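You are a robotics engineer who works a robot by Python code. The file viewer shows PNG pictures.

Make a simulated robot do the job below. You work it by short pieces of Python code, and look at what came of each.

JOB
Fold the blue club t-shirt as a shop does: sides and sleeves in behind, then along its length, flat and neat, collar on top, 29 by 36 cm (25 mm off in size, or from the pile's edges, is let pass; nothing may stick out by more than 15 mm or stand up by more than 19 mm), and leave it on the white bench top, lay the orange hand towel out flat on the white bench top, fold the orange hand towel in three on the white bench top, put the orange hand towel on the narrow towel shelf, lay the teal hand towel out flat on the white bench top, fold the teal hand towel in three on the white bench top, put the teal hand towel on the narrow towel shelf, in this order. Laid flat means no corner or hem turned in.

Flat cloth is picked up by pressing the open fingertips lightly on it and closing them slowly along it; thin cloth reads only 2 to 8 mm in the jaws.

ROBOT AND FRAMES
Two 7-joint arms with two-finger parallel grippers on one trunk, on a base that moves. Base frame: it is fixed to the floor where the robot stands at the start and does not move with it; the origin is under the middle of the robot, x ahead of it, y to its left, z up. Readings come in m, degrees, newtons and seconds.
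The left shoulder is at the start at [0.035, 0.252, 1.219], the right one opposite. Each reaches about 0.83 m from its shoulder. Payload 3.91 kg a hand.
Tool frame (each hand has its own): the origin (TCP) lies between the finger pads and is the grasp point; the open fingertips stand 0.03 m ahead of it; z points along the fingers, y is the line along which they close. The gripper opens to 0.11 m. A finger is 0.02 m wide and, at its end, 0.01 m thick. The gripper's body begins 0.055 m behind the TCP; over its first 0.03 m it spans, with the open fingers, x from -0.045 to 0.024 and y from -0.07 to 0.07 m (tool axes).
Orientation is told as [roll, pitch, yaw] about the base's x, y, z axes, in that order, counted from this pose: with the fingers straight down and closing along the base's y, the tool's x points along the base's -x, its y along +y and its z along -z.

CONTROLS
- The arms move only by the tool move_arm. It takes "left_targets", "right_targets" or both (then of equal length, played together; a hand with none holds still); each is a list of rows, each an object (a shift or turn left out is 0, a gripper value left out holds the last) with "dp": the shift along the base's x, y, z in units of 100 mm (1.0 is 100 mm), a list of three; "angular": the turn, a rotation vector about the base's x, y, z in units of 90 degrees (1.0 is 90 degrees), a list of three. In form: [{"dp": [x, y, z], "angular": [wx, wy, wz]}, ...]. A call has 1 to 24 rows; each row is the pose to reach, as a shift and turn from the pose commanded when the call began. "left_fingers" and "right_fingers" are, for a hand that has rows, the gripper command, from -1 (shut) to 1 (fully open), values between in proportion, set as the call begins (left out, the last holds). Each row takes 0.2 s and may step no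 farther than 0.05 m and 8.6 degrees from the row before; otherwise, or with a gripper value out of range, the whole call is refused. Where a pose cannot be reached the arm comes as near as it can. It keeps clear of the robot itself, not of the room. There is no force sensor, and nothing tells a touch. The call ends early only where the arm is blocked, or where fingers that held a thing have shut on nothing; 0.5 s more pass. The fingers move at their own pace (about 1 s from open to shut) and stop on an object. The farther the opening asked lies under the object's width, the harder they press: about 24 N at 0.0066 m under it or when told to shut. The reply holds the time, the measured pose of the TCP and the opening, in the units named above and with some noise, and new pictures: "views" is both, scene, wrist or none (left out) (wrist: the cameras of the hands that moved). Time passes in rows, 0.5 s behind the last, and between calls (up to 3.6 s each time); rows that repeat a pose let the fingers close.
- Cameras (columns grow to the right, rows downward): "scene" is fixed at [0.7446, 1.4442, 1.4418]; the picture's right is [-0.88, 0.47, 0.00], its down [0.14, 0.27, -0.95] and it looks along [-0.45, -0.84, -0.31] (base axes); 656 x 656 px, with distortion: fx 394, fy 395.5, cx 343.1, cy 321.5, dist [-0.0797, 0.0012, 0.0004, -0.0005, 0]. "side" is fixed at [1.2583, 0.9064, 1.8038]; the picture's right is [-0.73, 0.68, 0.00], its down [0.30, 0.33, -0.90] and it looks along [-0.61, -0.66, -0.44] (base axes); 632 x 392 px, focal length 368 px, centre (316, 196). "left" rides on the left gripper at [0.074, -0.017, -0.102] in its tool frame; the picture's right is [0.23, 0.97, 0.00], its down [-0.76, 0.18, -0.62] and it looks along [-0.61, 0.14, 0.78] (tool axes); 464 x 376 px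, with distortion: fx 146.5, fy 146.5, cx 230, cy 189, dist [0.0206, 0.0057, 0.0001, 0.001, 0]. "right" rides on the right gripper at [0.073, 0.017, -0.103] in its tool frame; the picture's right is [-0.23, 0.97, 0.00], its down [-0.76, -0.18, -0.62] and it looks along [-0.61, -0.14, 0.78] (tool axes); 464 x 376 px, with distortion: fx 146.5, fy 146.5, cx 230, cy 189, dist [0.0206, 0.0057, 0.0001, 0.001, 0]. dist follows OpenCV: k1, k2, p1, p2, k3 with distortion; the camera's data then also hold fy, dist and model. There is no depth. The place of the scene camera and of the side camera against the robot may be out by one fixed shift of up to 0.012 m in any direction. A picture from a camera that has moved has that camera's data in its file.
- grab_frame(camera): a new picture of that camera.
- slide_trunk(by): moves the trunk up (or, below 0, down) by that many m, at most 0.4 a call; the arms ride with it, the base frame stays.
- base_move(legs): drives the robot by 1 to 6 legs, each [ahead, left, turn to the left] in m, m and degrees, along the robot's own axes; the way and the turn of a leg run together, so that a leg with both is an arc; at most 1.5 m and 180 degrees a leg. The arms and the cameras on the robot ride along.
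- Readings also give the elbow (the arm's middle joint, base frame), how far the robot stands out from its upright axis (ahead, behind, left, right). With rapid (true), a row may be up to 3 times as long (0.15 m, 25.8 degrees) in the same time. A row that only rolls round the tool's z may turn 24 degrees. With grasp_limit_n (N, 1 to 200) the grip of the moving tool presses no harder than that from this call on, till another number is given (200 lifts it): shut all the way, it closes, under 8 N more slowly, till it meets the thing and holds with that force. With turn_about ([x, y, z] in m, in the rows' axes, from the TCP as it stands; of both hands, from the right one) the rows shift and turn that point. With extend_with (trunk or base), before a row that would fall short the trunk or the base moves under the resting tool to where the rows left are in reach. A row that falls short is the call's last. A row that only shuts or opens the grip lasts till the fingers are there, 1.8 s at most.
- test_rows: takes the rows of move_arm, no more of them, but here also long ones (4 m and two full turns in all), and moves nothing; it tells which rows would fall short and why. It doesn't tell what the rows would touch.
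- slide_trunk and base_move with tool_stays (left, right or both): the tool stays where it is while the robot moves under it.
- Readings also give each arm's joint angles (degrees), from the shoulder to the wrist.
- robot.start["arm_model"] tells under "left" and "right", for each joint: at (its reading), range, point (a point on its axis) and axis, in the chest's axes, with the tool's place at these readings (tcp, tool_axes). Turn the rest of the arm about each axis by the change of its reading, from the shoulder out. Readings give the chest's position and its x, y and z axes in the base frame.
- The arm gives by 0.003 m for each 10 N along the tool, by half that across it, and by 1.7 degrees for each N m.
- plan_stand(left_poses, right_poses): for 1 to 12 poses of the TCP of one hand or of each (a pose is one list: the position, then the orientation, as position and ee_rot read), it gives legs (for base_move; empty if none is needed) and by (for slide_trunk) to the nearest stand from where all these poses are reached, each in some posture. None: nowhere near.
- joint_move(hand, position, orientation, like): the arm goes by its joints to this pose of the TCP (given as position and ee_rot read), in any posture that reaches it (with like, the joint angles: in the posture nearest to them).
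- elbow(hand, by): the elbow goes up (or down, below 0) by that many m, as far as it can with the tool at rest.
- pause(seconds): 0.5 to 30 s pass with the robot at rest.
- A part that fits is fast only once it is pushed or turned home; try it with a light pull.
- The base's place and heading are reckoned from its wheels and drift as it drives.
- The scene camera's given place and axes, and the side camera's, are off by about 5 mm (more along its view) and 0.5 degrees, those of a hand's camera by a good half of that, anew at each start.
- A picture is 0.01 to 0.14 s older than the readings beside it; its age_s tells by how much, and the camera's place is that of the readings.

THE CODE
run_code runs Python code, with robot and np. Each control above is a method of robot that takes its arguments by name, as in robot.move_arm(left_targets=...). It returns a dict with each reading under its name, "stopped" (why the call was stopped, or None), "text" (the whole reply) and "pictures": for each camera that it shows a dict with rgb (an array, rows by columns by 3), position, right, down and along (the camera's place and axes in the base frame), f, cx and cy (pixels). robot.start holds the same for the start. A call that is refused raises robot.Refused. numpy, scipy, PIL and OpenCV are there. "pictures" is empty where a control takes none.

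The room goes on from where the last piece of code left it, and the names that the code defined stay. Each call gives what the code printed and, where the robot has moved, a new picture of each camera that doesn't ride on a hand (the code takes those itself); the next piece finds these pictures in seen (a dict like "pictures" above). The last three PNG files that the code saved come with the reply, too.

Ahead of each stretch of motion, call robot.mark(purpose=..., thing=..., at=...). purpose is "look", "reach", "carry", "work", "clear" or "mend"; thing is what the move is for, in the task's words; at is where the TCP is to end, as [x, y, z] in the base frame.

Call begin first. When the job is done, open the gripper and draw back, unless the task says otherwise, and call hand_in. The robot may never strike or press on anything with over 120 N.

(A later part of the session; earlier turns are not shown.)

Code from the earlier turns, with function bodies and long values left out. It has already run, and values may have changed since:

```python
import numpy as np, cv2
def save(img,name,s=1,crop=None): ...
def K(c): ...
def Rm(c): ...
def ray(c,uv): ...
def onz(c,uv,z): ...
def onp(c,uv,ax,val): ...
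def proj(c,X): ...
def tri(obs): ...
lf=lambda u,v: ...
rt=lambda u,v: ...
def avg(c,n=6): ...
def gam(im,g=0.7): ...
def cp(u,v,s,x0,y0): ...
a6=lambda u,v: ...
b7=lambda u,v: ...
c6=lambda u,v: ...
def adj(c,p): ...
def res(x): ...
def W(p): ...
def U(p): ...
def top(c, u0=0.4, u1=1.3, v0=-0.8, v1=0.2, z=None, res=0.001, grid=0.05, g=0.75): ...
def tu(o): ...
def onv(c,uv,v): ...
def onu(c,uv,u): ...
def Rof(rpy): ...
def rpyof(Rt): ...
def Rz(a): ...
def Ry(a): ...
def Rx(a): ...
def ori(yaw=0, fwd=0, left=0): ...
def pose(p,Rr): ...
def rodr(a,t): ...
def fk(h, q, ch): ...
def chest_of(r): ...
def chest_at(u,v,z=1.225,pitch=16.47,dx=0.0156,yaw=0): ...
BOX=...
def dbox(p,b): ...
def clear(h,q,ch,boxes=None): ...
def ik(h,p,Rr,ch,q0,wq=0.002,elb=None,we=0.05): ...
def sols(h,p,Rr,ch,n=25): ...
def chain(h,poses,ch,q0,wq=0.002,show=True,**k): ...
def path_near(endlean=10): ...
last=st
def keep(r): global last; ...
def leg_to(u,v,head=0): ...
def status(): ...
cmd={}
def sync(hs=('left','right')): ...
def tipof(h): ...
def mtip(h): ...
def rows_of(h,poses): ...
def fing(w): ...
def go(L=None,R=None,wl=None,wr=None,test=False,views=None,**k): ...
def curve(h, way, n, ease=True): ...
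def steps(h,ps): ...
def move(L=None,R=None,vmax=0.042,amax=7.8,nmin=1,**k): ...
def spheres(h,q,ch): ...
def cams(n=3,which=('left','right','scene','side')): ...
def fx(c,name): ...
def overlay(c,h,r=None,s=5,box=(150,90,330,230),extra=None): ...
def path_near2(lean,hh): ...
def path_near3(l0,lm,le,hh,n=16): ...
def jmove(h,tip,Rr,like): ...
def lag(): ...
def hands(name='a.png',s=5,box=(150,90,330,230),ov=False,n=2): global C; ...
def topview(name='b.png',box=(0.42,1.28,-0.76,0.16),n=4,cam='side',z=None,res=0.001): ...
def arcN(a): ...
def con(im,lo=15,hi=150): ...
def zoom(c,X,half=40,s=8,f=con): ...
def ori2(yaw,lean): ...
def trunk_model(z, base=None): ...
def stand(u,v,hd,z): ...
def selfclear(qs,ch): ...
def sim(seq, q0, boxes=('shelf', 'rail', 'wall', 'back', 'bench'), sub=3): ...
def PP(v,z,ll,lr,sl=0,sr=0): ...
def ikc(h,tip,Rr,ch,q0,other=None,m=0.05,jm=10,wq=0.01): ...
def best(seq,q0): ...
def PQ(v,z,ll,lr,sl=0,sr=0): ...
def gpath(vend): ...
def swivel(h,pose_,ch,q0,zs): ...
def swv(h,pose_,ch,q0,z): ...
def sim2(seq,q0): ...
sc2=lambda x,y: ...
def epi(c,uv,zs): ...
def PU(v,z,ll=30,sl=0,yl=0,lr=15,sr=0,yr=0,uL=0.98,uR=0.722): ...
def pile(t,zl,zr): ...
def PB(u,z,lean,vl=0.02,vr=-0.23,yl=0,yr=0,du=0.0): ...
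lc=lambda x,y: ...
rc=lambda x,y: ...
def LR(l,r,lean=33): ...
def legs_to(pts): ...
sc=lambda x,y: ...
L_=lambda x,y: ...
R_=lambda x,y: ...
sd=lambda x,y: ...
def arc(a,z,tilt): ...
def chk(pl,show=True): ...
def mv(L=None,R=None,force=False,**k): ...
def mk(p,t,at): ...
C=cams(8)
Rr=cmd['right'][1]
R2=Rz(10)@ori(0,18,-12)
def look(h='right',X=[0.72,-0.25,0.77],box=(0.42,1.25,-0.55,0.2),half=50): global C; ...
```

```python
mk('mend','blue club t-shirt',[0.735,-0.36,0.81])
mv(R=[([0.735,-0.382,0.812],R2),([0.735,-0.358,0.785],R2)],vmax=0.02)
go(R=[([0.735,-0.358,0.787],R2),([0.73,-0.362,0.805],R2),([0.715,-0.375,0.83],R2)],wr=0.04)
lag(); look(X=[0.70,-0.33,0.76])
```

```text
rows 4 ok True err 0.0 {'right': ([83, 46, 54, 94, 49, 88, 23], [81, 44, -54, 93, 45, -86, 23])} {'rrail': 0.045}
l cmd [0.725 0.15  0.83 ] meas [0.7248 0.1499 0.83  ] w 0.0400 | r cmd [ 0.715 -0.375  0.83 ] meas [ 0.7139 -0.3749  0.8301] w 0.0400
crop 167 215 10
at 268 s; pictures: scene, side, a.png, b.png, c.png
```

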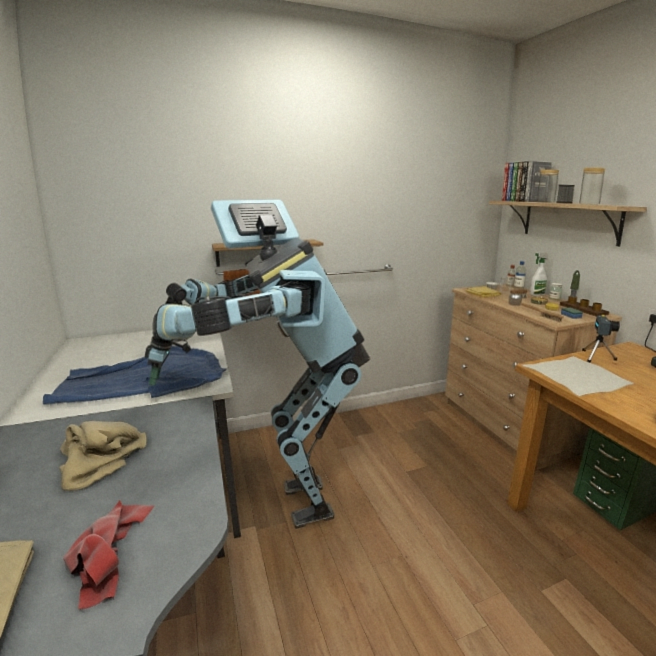

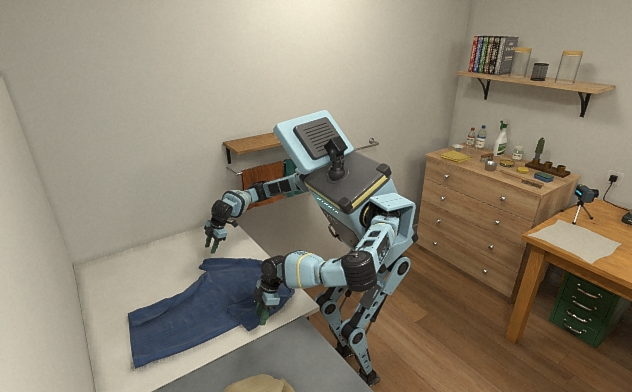

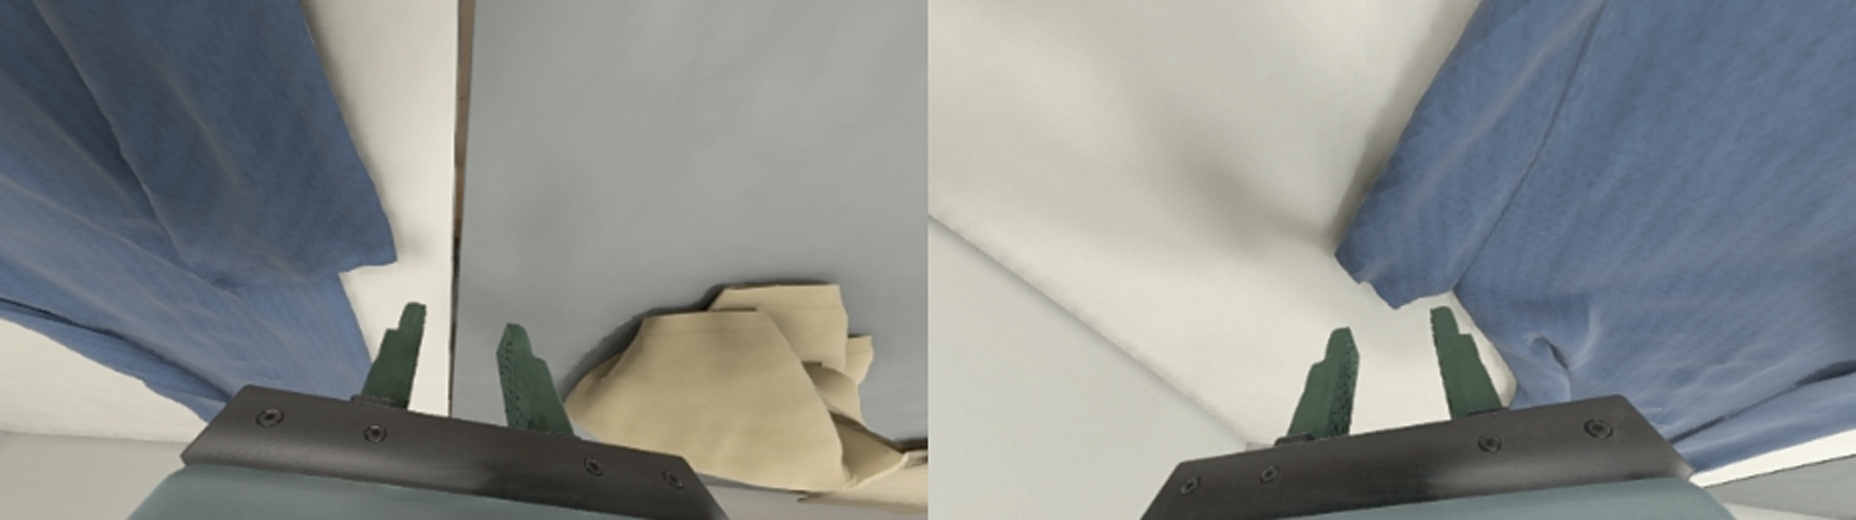

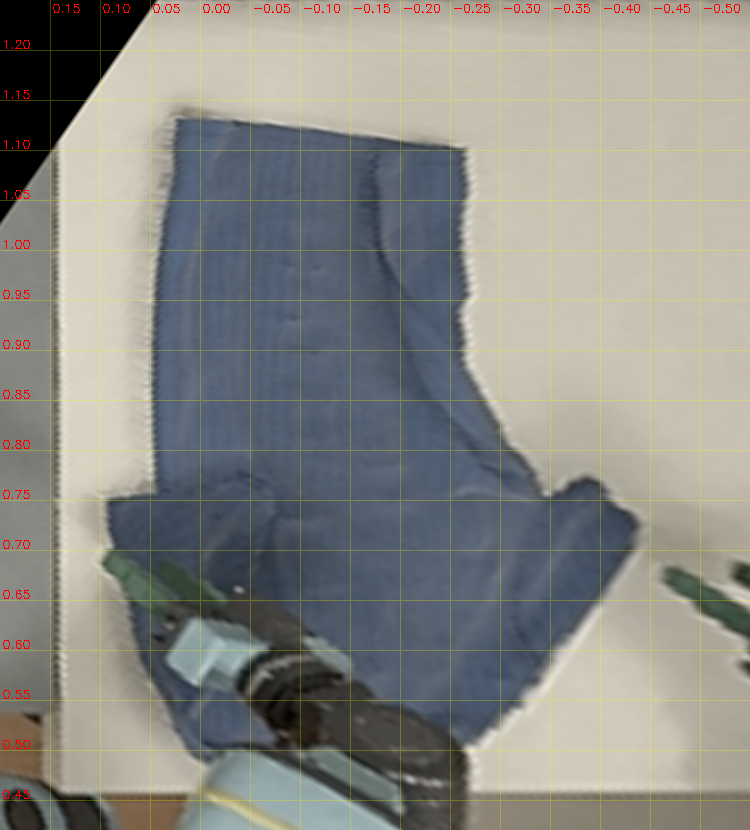

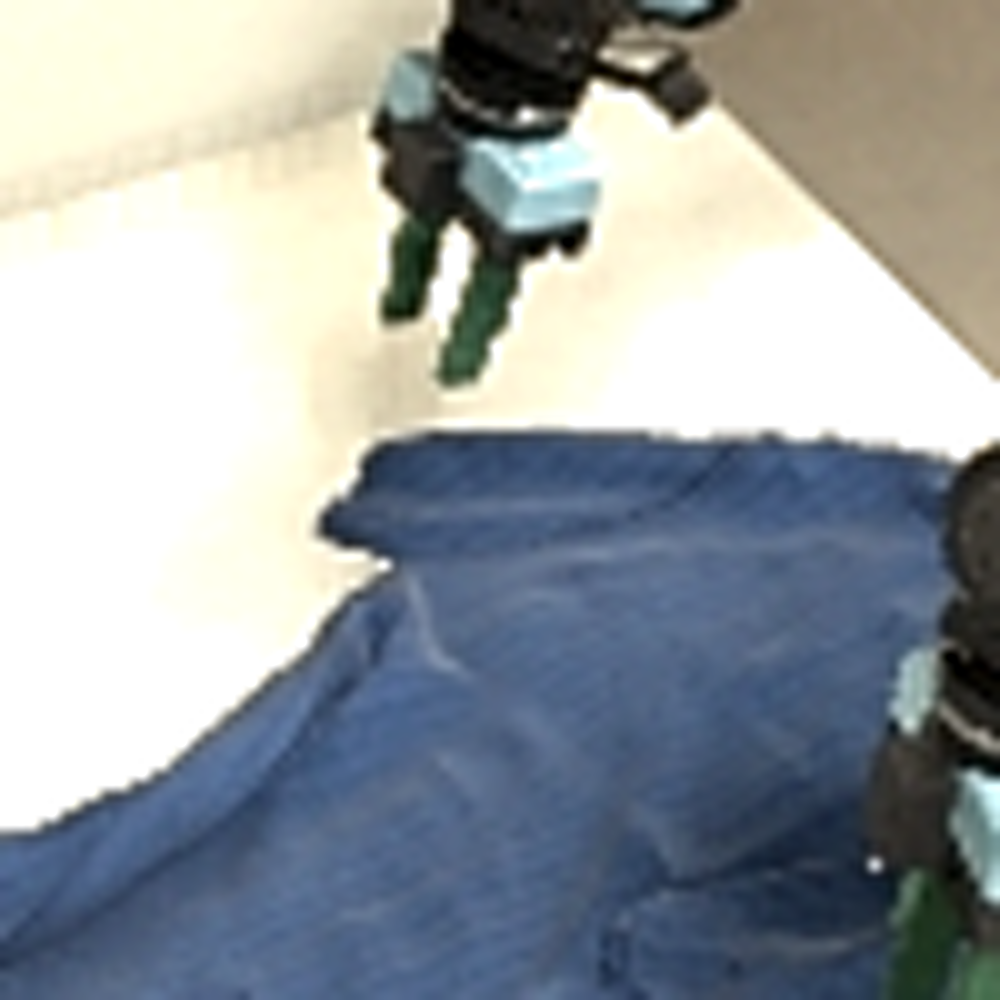

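```python
C=cams(8)
save(top(C['right'],0.58,0.90,-0.52,-0.20,z=0.747,res=0.00035),'a.png')
save(con(C['right']['rgb'][60:200,170:320]),'b.png',8)
print(BOX)
ch=chest_of(last); q0=last['right_joint angles']
Rk=ori2(-36,10)
for nm,seq in dict(a=[([0.71,-0.42,0.80],Rk),([0.71,-0.42,0.742],Rk),([0.71,-0.39,0.83],Rz(-36)@ori(0,10,-20)),([0.70,-0.40,0.76],Rz(-36)@ori(0,10,-45)),([0.66,-0.47,0.742],Rz(-30)@ori(0,10,-10))]).items():
    chain('right',seq,ch,q0)
```

```text
{'shelf': ([-0.135, -0.76, 1.172], [0.46, -0.548, 1.203]), 'rail': ([-0.12, -0.76, 0.82], [0.45, -0.61, 1.07]), 'wall': ([-2, -1.5, 0], [2, -0.75, 3]), 'back': ([1.25, -2, 0], [2, 2, 3]), 'bench': ([0.456, -0.75, 0.7], [1.25, 0.135, 0.736])}
r [ 0.71 -0.42  0.8 ] [ 79.  45. -44.  85.  53. -97.  57.] 0.0 0.0 [ 0.39 -0.49  0.97] ('rail', 0.05)
r [ 0.71  -0.42   0.742] [ 75.  43. -45.  81.  50. -89.  56.] 0.0 0.0 [ 0.38 -0.48  0.95] ('rail', 0.058)
r [ 0.71 -0.39  0.83] [  93.   35.  -59.   78.   47. -113.   60.] 0.0 0.0 [ 0.45 -0.44  1.  ] ('rail', 0.095)
r [ 0.7  -0.4   0.76] [  96.   22.  -82.   55.   43. -113.   58.] 0.0 0.0 [ 0.48 -0.37  0.99] ('rail', 0.168)
r [ 0.66  -0.47   0.742] [ 85.  56. -68.  88.  58. -86.  56.] 0.0 0.0 [ 0.36 -0.53  1.  ] ('rail', 0.013)
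at 268 s; pictures: a.png, b.png
```

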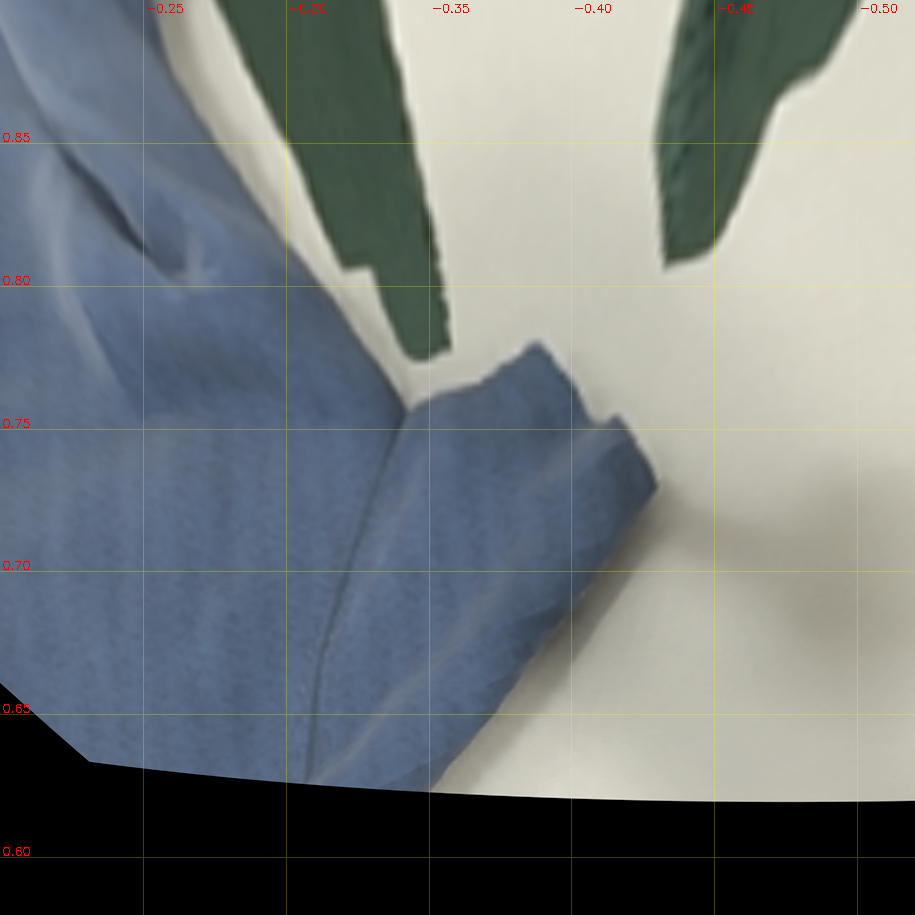

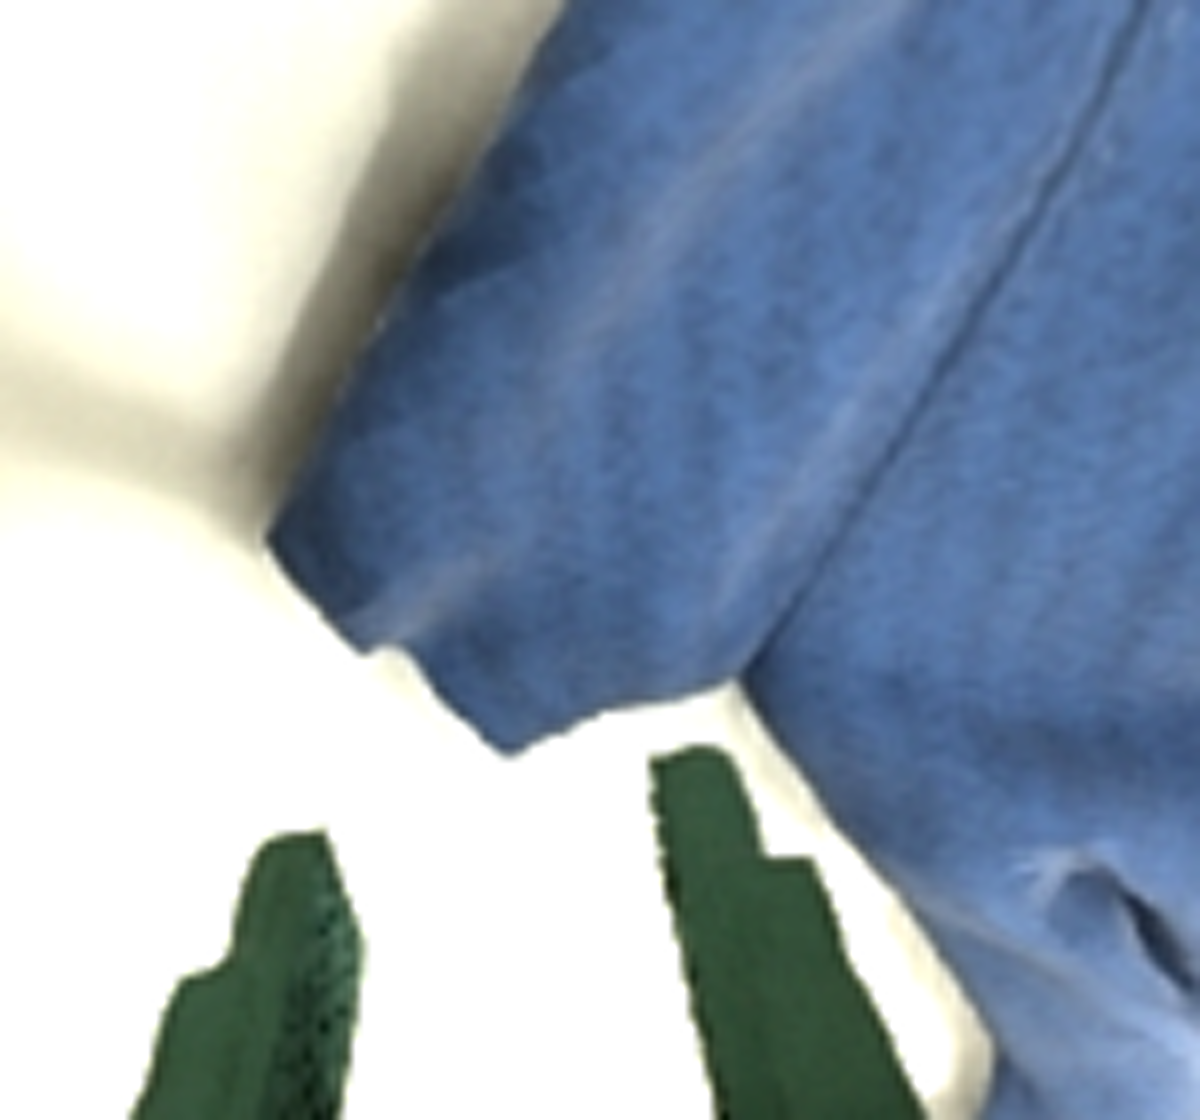

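```python
ch=chest_of(last); q0=last['right_joint angles']
Rk=ori2(-32,10)
for yaw,f,l in [(-20,10,-45),(-10,10,-45),(-20,15,-40),(-10,15,-50),(0,10,-45)]:
    print(yaw,f,l, (Rz(yaw)@ori(0,f,l))[:,2].round(2))
    chain('right',[([0.72,-0.412,0.745],Rk),([0.72,-0.39,0.82],Rz((yaw-32)/2)@ori(0,f+8,l/2)),([0.71,-0.39,0.79],Rz(yaw)@ori(0,f,l)),([0.705,-0.395,0.76],Rz(yaw)@ori(0,f,l))],ch,q0)
print('A')
for Ra in (Rz(-30)@ori(0,10,-10),Rz(-30)@ori(0,15,-25),Rz(0)@ori(0,15,-15),Rz(30)@ori(0,15,-15)):
    chain('right',[([0.66,-0.45,0.742],Ra)],ch,q0)
```

```text
-20 10 -45 [-0.07 -0.71 -0.7 ]
r [ 0.72  -0.412  0.745] [ 77.  42. -46.  79.  50. -89.  52.] 0.0 0.0 [ 0.39 -0.47  0.95] ('rail', 0.064)
r [ 0.72 -0.39  0.82] [  88.   37.  -58.   86.   37. -109.   52.] 0.0 0.0 [ 0.43 -0.45  0.98] ('rail', 0.089)
r [ 0.71 -0.39  0.79] [  98.   28.  -84.   71.   40. -113.   51.] 0.0 0.0 [ 0.48 -0.4   1.  ] ('rail', 0.137)
r [ 0.705 -0.395  0.76 ] [  95.   28.  -84.   69.   39. -110.   52.] 0.0 0.0 [ 0.47 -0.4   0.99] ('rail', 0.138)
-10 10 -45 [ 0.05 -0.72 -0.7 ]
r [ 0.72  -0.412  0.745] [ 77.  42. -46.  79.  50. -89.  52.] 0.0 0.0 [ 0.39 -0.47  0.95] ('rail', 0.064)
r [ 0.72 -0.39  0.82] [  87.   38.  -58.   89.   37. -107.   49.] 0.0 0.0 [ 0.43 -0.46  0.98] ('rail', 0.082)
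r [ 0.71 -0.39  0.79] [  92.   31.  -76.   80.   30. -113.   42.] 0.0 0.0 [ 0.46 -0.42  0.98] ('rail', 0.119)
r [ 0.705 -0.395  0.76 ] [  89.   31.  -77.   78.   29. -110.   44.] 0.0 0.0 [ 0.45 -0.42  0.97] ('rail', 0.119)
-20 15 -40 [ 0.03 -0.67 -0.74]
r [ 0.72  -0.412  0.745] [ 77.  42. -46.  79.  50. -89.  52.] 0.0 0.0 [ 0.39 -0.47  0.95] ('rail', 0.064)
r [ 0.72 -0.39  0.82] [  85.   39.  -57.   92.   34. -105.   54.] 0.0 0.0 [ 0.42 -0.46  0.97] ('rail', 0.077)
r [ 0.71 -0.39  0.79] [  90.   31.  -71.   79.   30. -113.   48.] 0.0 0.0 [ 0.45 -0.42  0.97] ('rail', 0.117)
r [ 0.705 -0.395  0.76 ] [  88.   31.  -72.   78.   29. -110.   49.] 0.0 0.0 [ 0.45 -0.42  0.96] ('rail', 0.117)
-10 15 -50 [ 0.13 -0.77 -0.62]
r [ 0.72  -0.412  0.745] [ 77.  42. -46.  79.  50. -89.  52.] 0.0 0.0 [ 0.39 -0.47  0.95] ('rail', 0.064)
r [ 0.72 -0.39  0.82] [  86.   39.  -60.   92.   32. -106.   50.] 0.0 0.0 [ 0.42 -0.46  0.97] ('rail', 0.078)
r [ 0.71 -0.39  0.79] [  92.   32.  -80.   83.   25. -113.   43.] 0.0 0.0 [ 0.45 -0.42  0.98] ('rail', 0.117)
r [ 0.705 -0.395  0.76 ] [  89.   31.  -81.   81.   24. -110.   45.] 0.0 0.0 [ 0.45 -0.42  0.97] ('rail', 0.118)
0 10 -45 [ 0.17 -0.7  -0.7 ]
r [ 0.72  -0.412  0.745] [ 77.  42. -46.  79.  50. -89.  52.] 0.0 0.0 [ 0.39 -0.47  0.95] ('rail', 0.064)
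r [ 0.72 -0.39  0.82] [  87.   40.  -58.   91.   37. -105.   45.] 0.0 0.0 [ 0.42 -0.46  0.98] ('rail', 0.075)
r [ 0.71 -0.39  0.79] [  89.   35.  -74.   87.   25. -110.   35.] 0.0 0.0 [ 0.44 -0.44  0.97] ('rail', 0.1)
r [ 0.705 -0.395  0.76 ] [  86.   35.  -75.   86.   24. -107.   37.] 0.0 0.0 [ 0.43 -0.44  0.96] ('rail', 0.101)
A
r [ 0.66  -0.45   0.742] [ 73.  50. -48.  90.  48. -95.  53.] 0.0 0.0 [ 0.36 -0.5   0.96] ('rail', 0.034)
r [ 0.66  -0.45   0.742] [  76.   44.  -56.   89.   35. -104.   55.] 0.0 0.0 [ 0.38 -0.48  0.95] ('rail', 0.056)
r [ 0.66  -0.45   0.742] [ 71.  57. -53.  99.  45. -83.  31.] 0.0 0.0 [ 0.33 -0.53  0.97] ('rail', 0.008)
r [ 0.66  -0.45   0.742] [ 70.  64. -55. 101.  54. -68.  -0.] 0.0 0.0 [ 0.3  -0.55  0.99] ('rail', -0.011)
at 268 s; pictures: none, as the robot has not moved
```

```python
Rk=ori2(-35,10)
mk('mend','blue club t-shirt',[0.717,-0.41,0.775])
mv(R=[([0.719,-0.408,0.785],Rk),([0.720,-0.4125,0.7455],Rk)],wr=0.036,vmax=0.03)
lag()
C=cams(3,('right',)); im1=con(C['right']['rgb'][80:220,170:310])
go(R=[([0.720,-0.4125,0.7445],Rk)]*3,wr=0.018)
go(R=[([0.720,-0.4125,0.7455],Rk)]*2,wr=0)
lag()
C=cams(3,('right',)); im2=con(C['right']['rgb'][80:220,170:310])
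save(np.hstack([im1,im2]),'a.png',6)
```

```text
rows 9 ok True err 0.0 {'right': ([82, 48, 51, 98, 51, 95, 56], [77, 41, -46, 79, 49, -90, 55])} {'rrail': 0.037}
l cmd [0.725 0.15  0.83 ] meas [0.7245 0.1502 0.8304] w 0.0400 | r cmd [ 0.72   -0.4125  0.7455] meas [ 0.7198 -0.412   0.7466] w 0.0359
l cmd [0.725 0.15  0.83 ] meas [0.7246 0.1501 0.8302] w 0.0400 | r cmd [ 0.72   -0.4125  0.7455] meas [ 0.7197 -0.4116  0.7467] w 0.0041
at 272 s; pictures: scene, side, a.png
```

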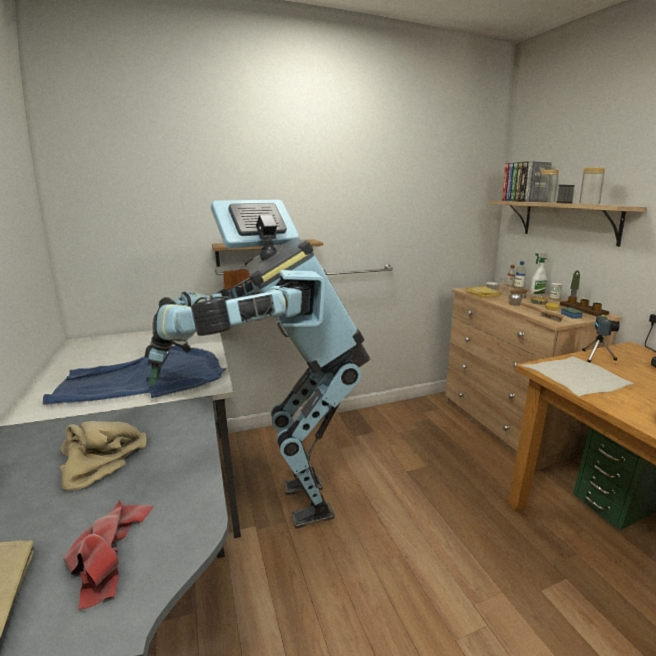

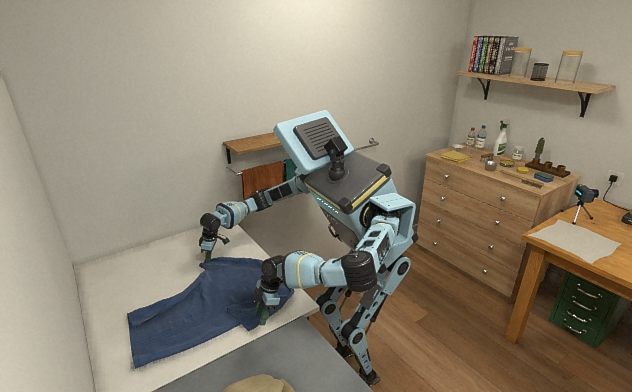

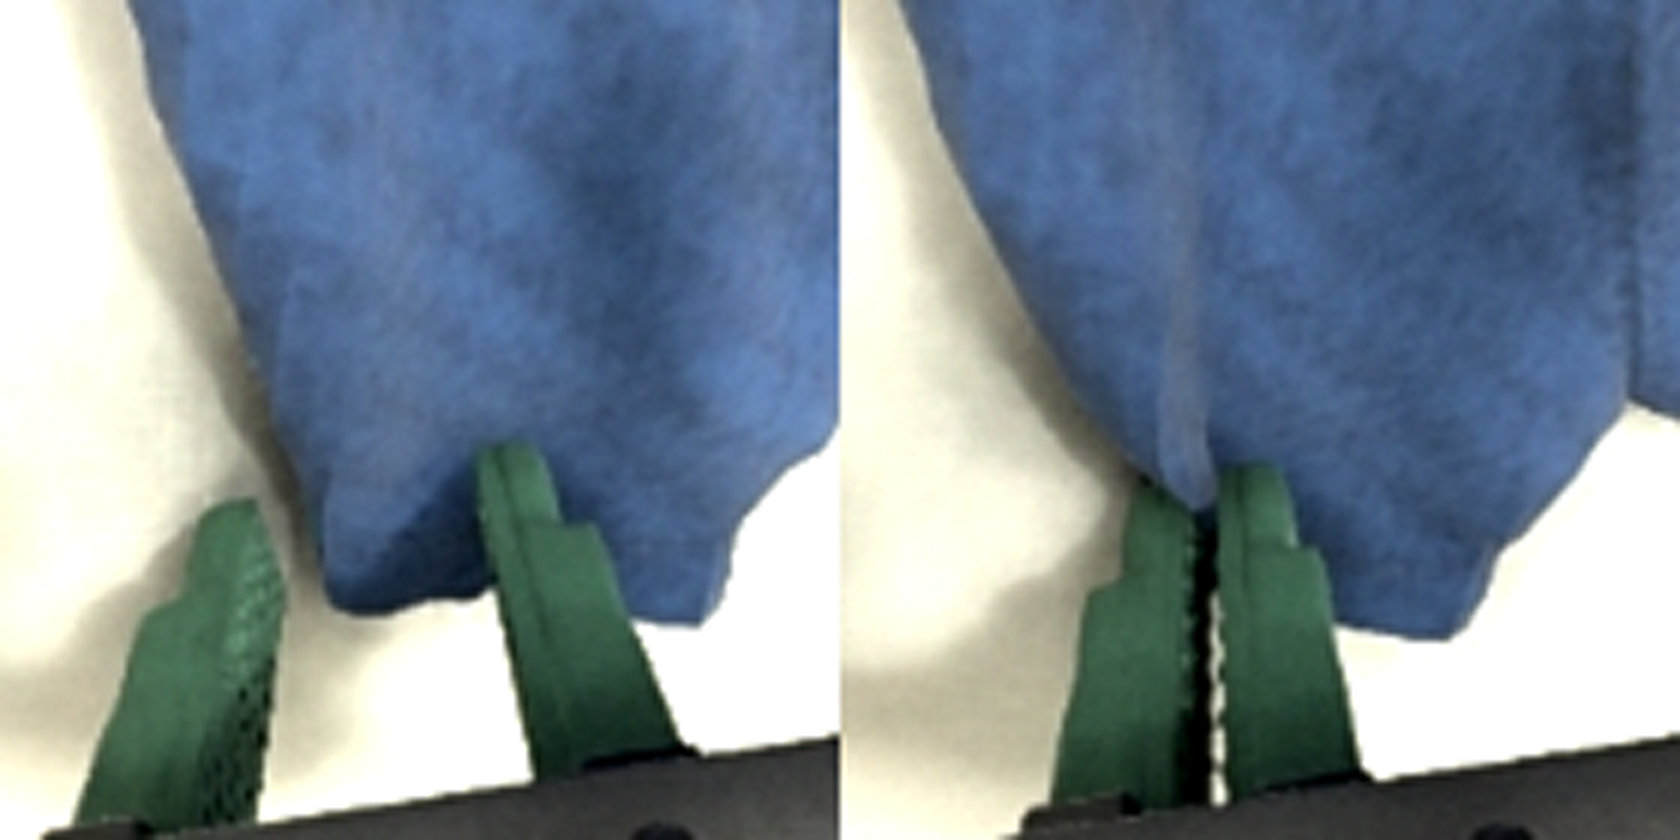

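```python
Ro=Rz(-8)@ori(0,14,-36)
mv(R=[([0.72,-0.402,0.785],Rz(-28)@ori(0,14,-8)),([0.72,-0.378,0.822],Rz(-12)@ori(0,17,-24))],vmax=0.03)
lag(); look(X=[0.70,-0.35,0.78],half=40)
save(con(C['right']['rgb'][20:220,120:340]),'b.png',5)
```

```text
rows 6 ok True err 0.0 {'right': ([88, 41, 60, 92, 48, 105, 54], [88, 39, -60, 92, 37, -105, 43])} {}
l cmd [0.725 0.15  0.83 ] meas [0.7249 0.1499 0.8301] w 0.0400 | r cmd [ 0.72  -0.378  0.822] meas [ 0.7196 -0.3777  0.8223] w 0.0037
crop 175 219 12
at 274 s; pictures: scene, side, a.png, c.png, b.png
```

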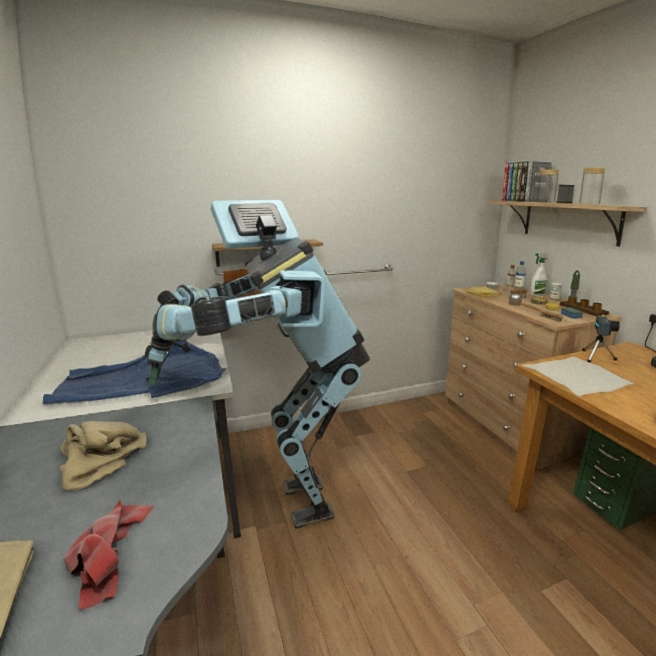

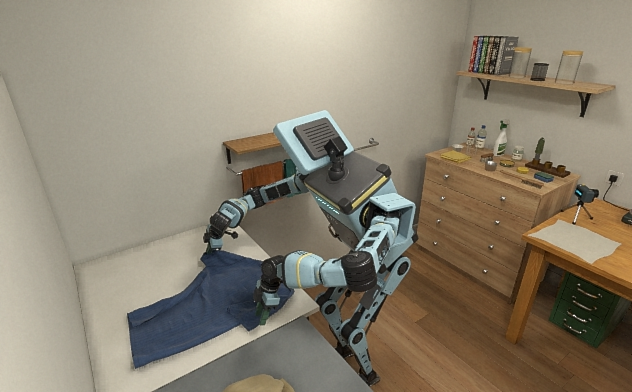

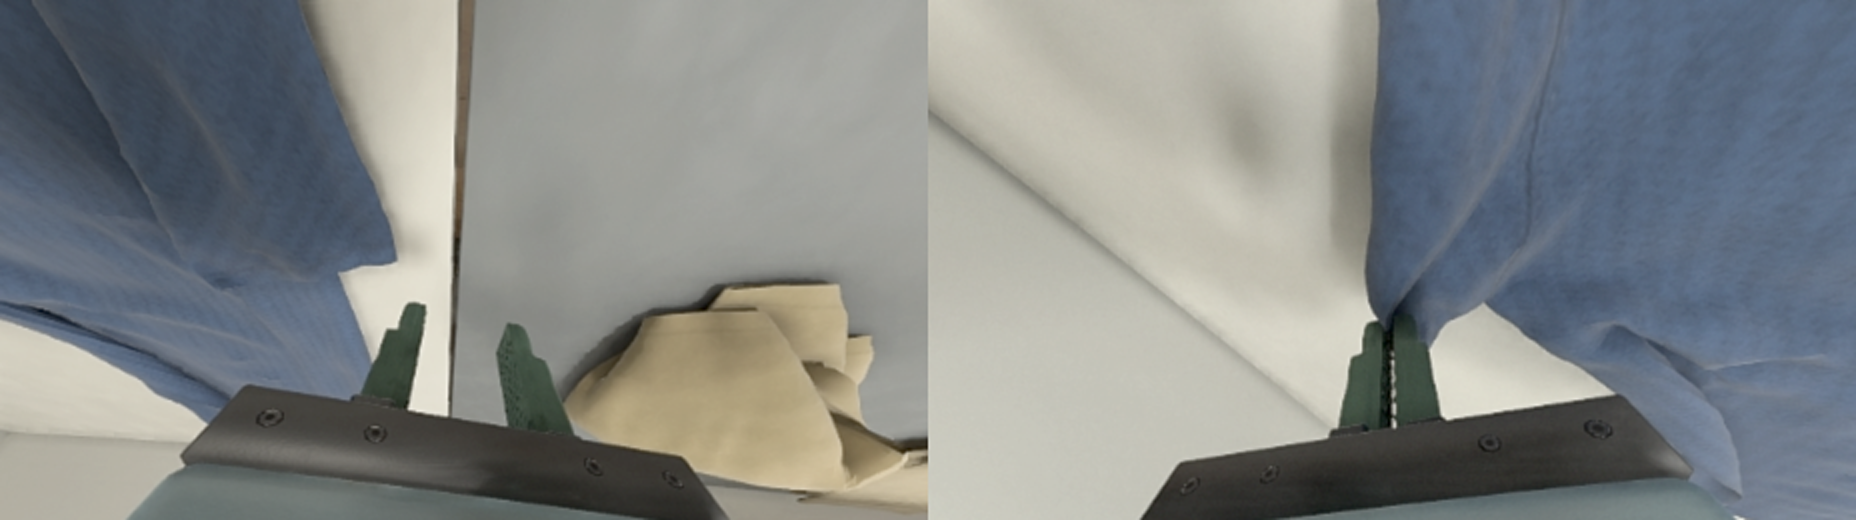

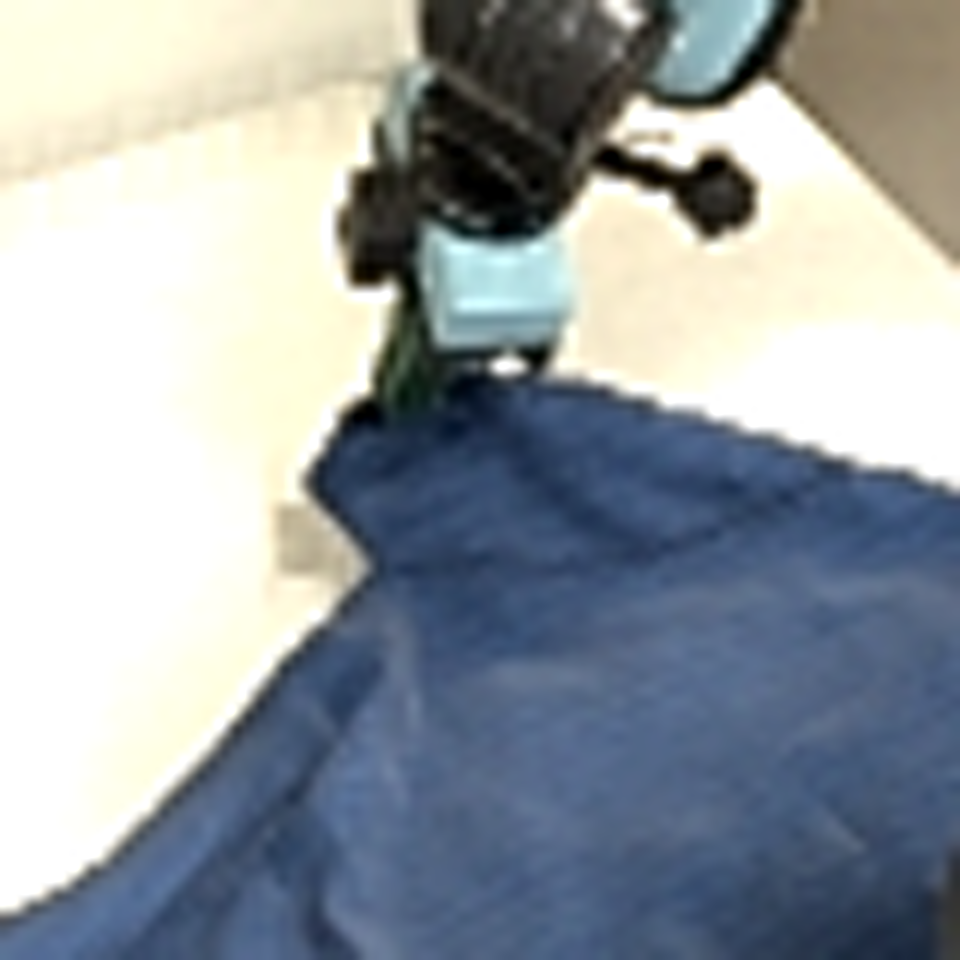

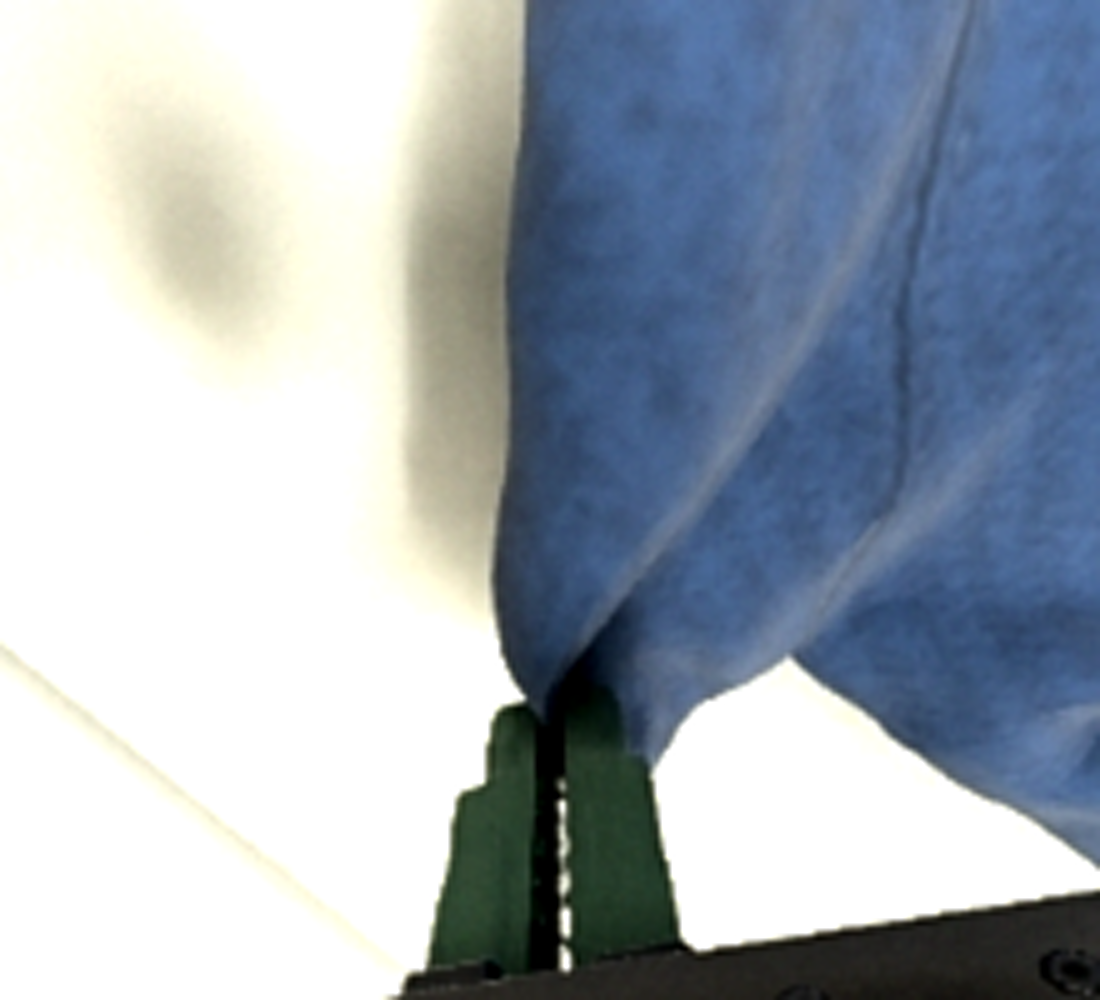

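```python
Ro=Rz(-5)@ori(0,16,-42)
mv(R=[([0.72,-0.368,0.825],Rz(-8)@ori(0,20,-34)),([0.718,-0.355,0.79],Ro)],vmax=0.02)
lag(); look(X=[0.70,-0.35,0.78],half=40)
save(con(C['right']['rgb'][20:220,120:340]),'b.png',5)
```

```text
rows 6 ok True err 0.0 {'right': ([90, 39, 73, 94, 36, 110, 43], [89, 32, -73, 88, 25, -110, 41])} {}
l cmd [0.725 0.15  0.83 ] meas [0.7248 0.1499 0.8302] w 0.0400 | r cmd [ 0.718 -0.355  0.79 ] meas [ 0.7178 -0.3546  0.7899] w 0.0037
crop 175 219 12
at 276 s; pictures: scene, side, a.png, c.png, b.png
```

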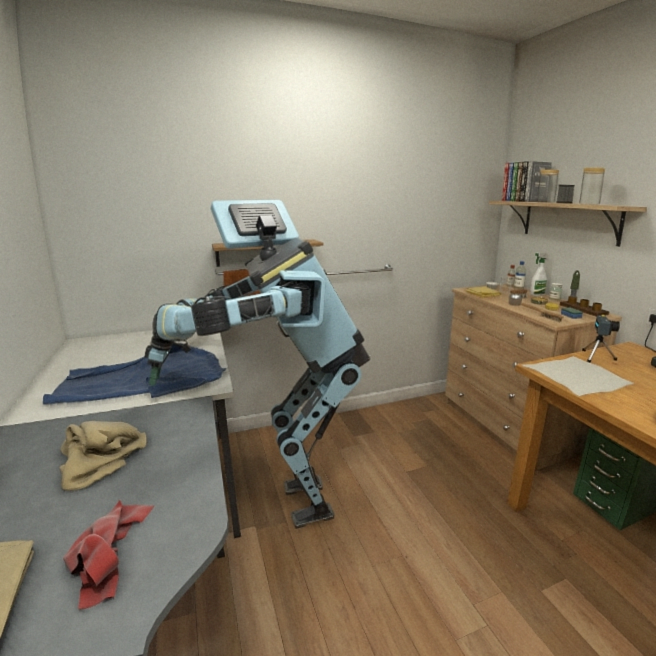

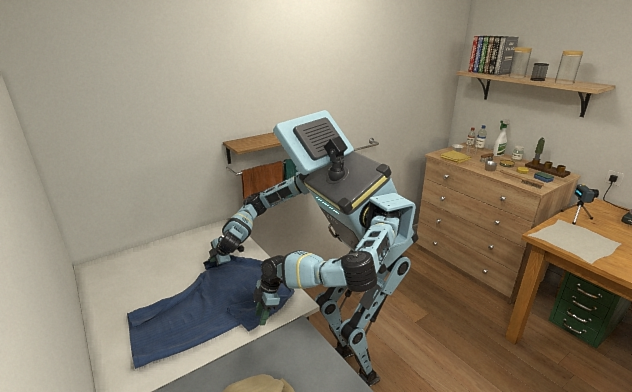

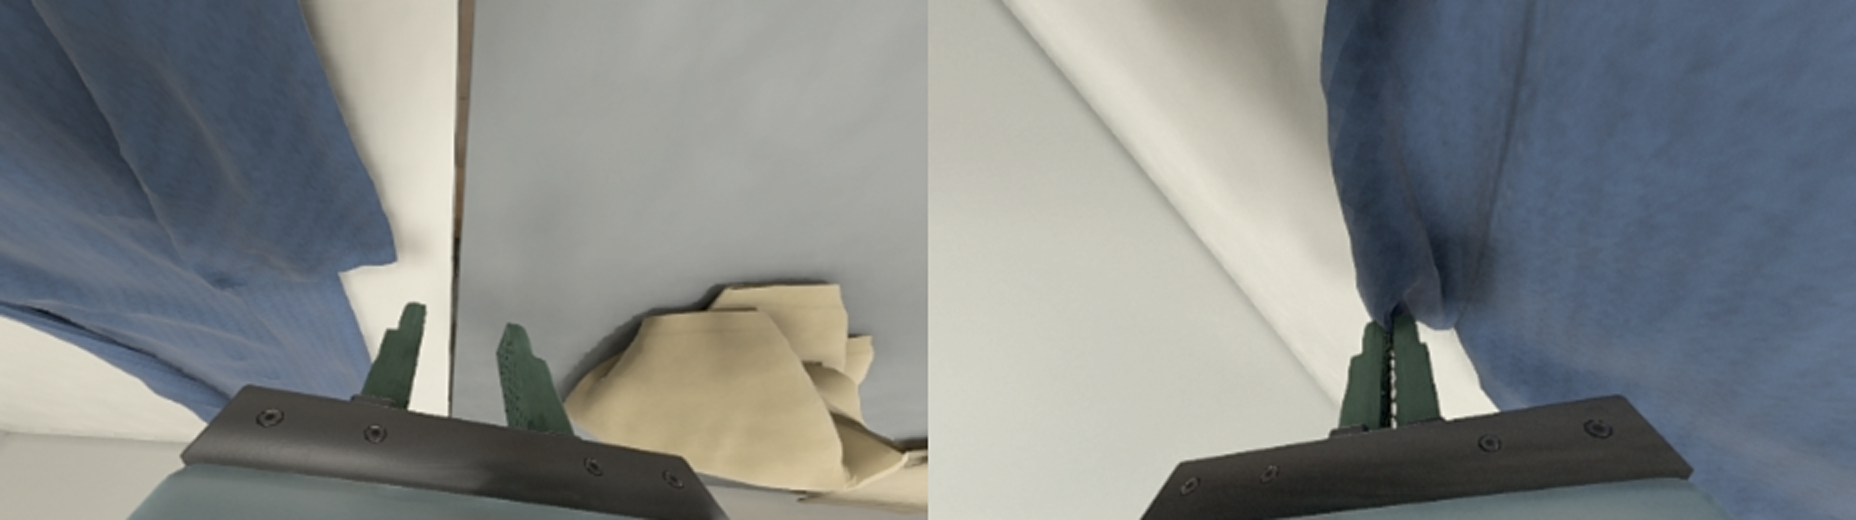

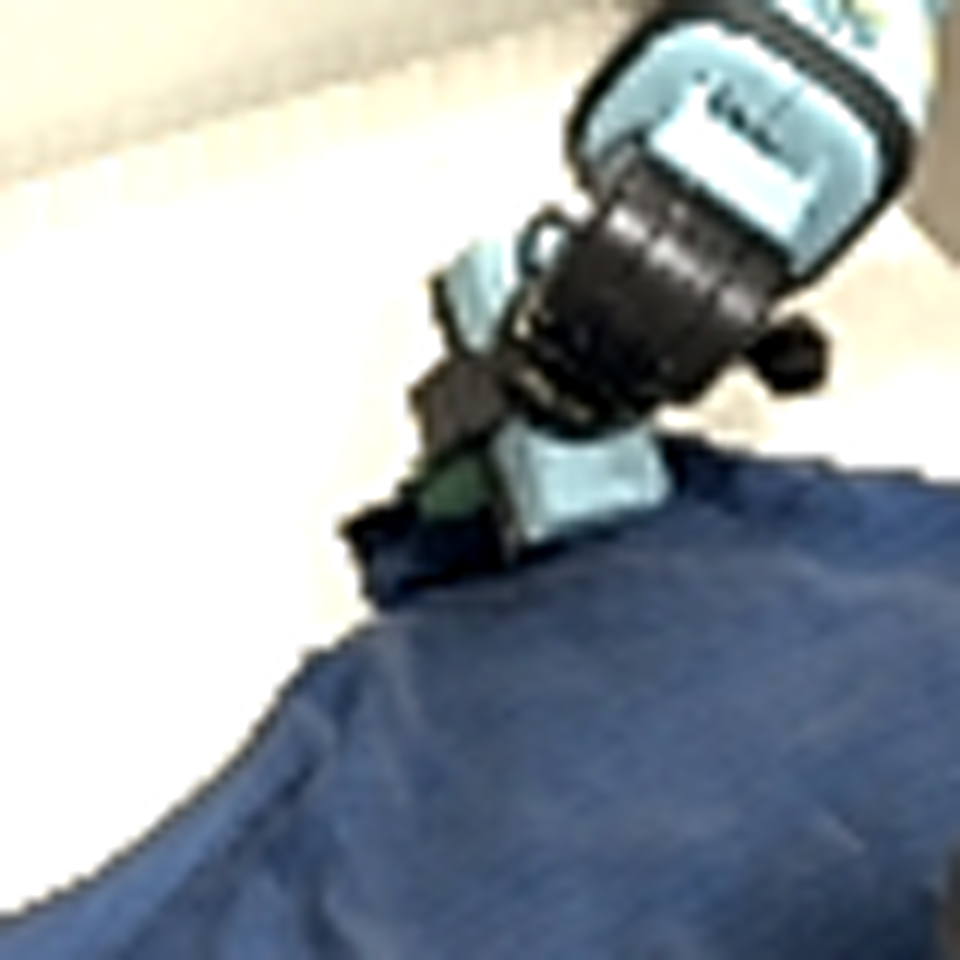

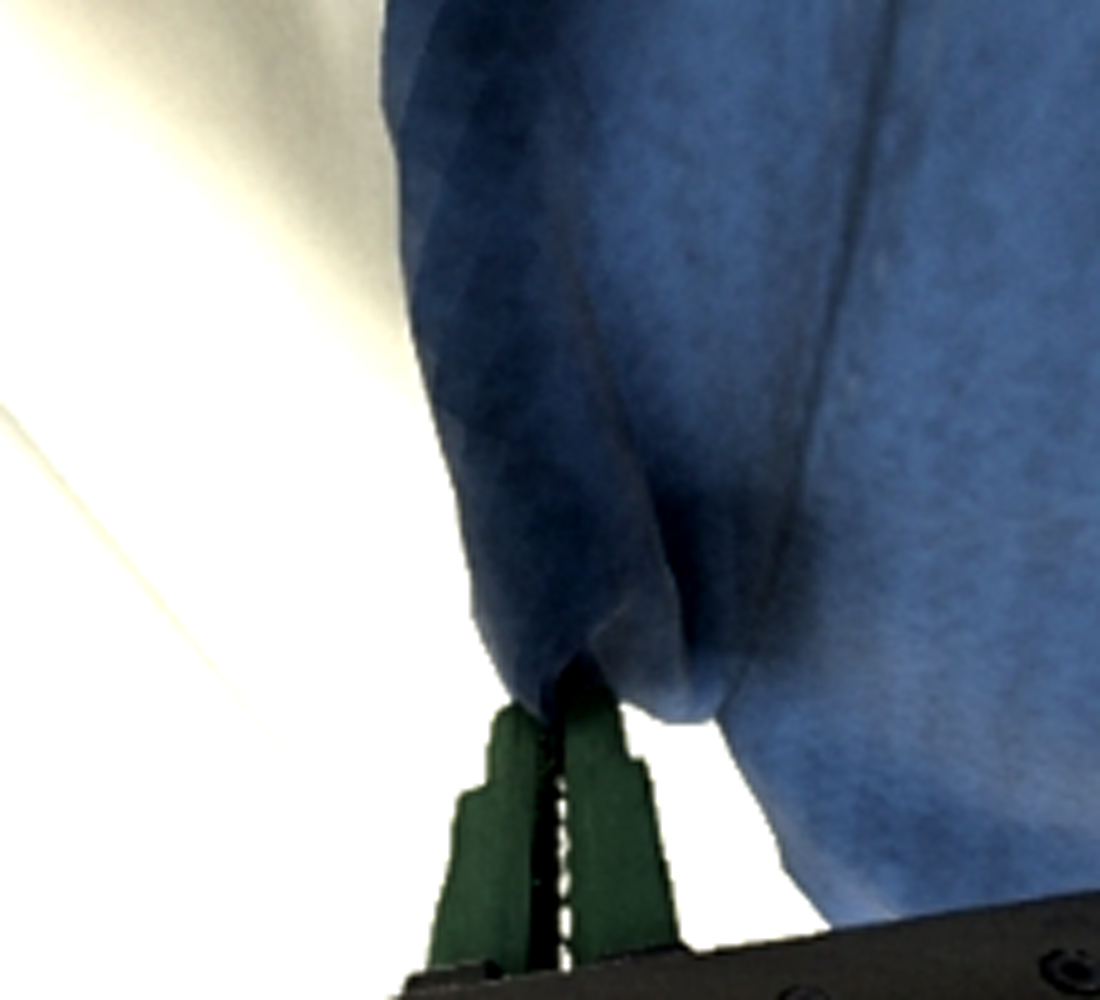

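```python
mv(R=[([0.72,-0.335,0.775],Rz(-8)@ori(0,15,-30)),([0.722,-0.318,0.765],Rz(-12)@ori(0,14,-15))],vmax=0.02)
lag(); look(X=[0.70,-0.35,0.78],half=40)
save(con(C['right']['rgb'][20:220,120:340]),'b.png',5)
```

```text
rows 5 ok True err 0.0 {'right': ([87, 33, 70, 87, 39, 109, 47], [82, 33, -58, 87, 39, -100, 47])} {}
l cmd [0.725 0.15  0.83 ] meas [0.7248 0.15   0.8301] w 0.0400 | r cmd [ 0.722 -0.318  0.765] meas [ 0.7218 -0.3175  0.7651] w 0.0037
crop 175 219 12
at 278 s; pictures: scene, side, a.png, c.png, b.png
```

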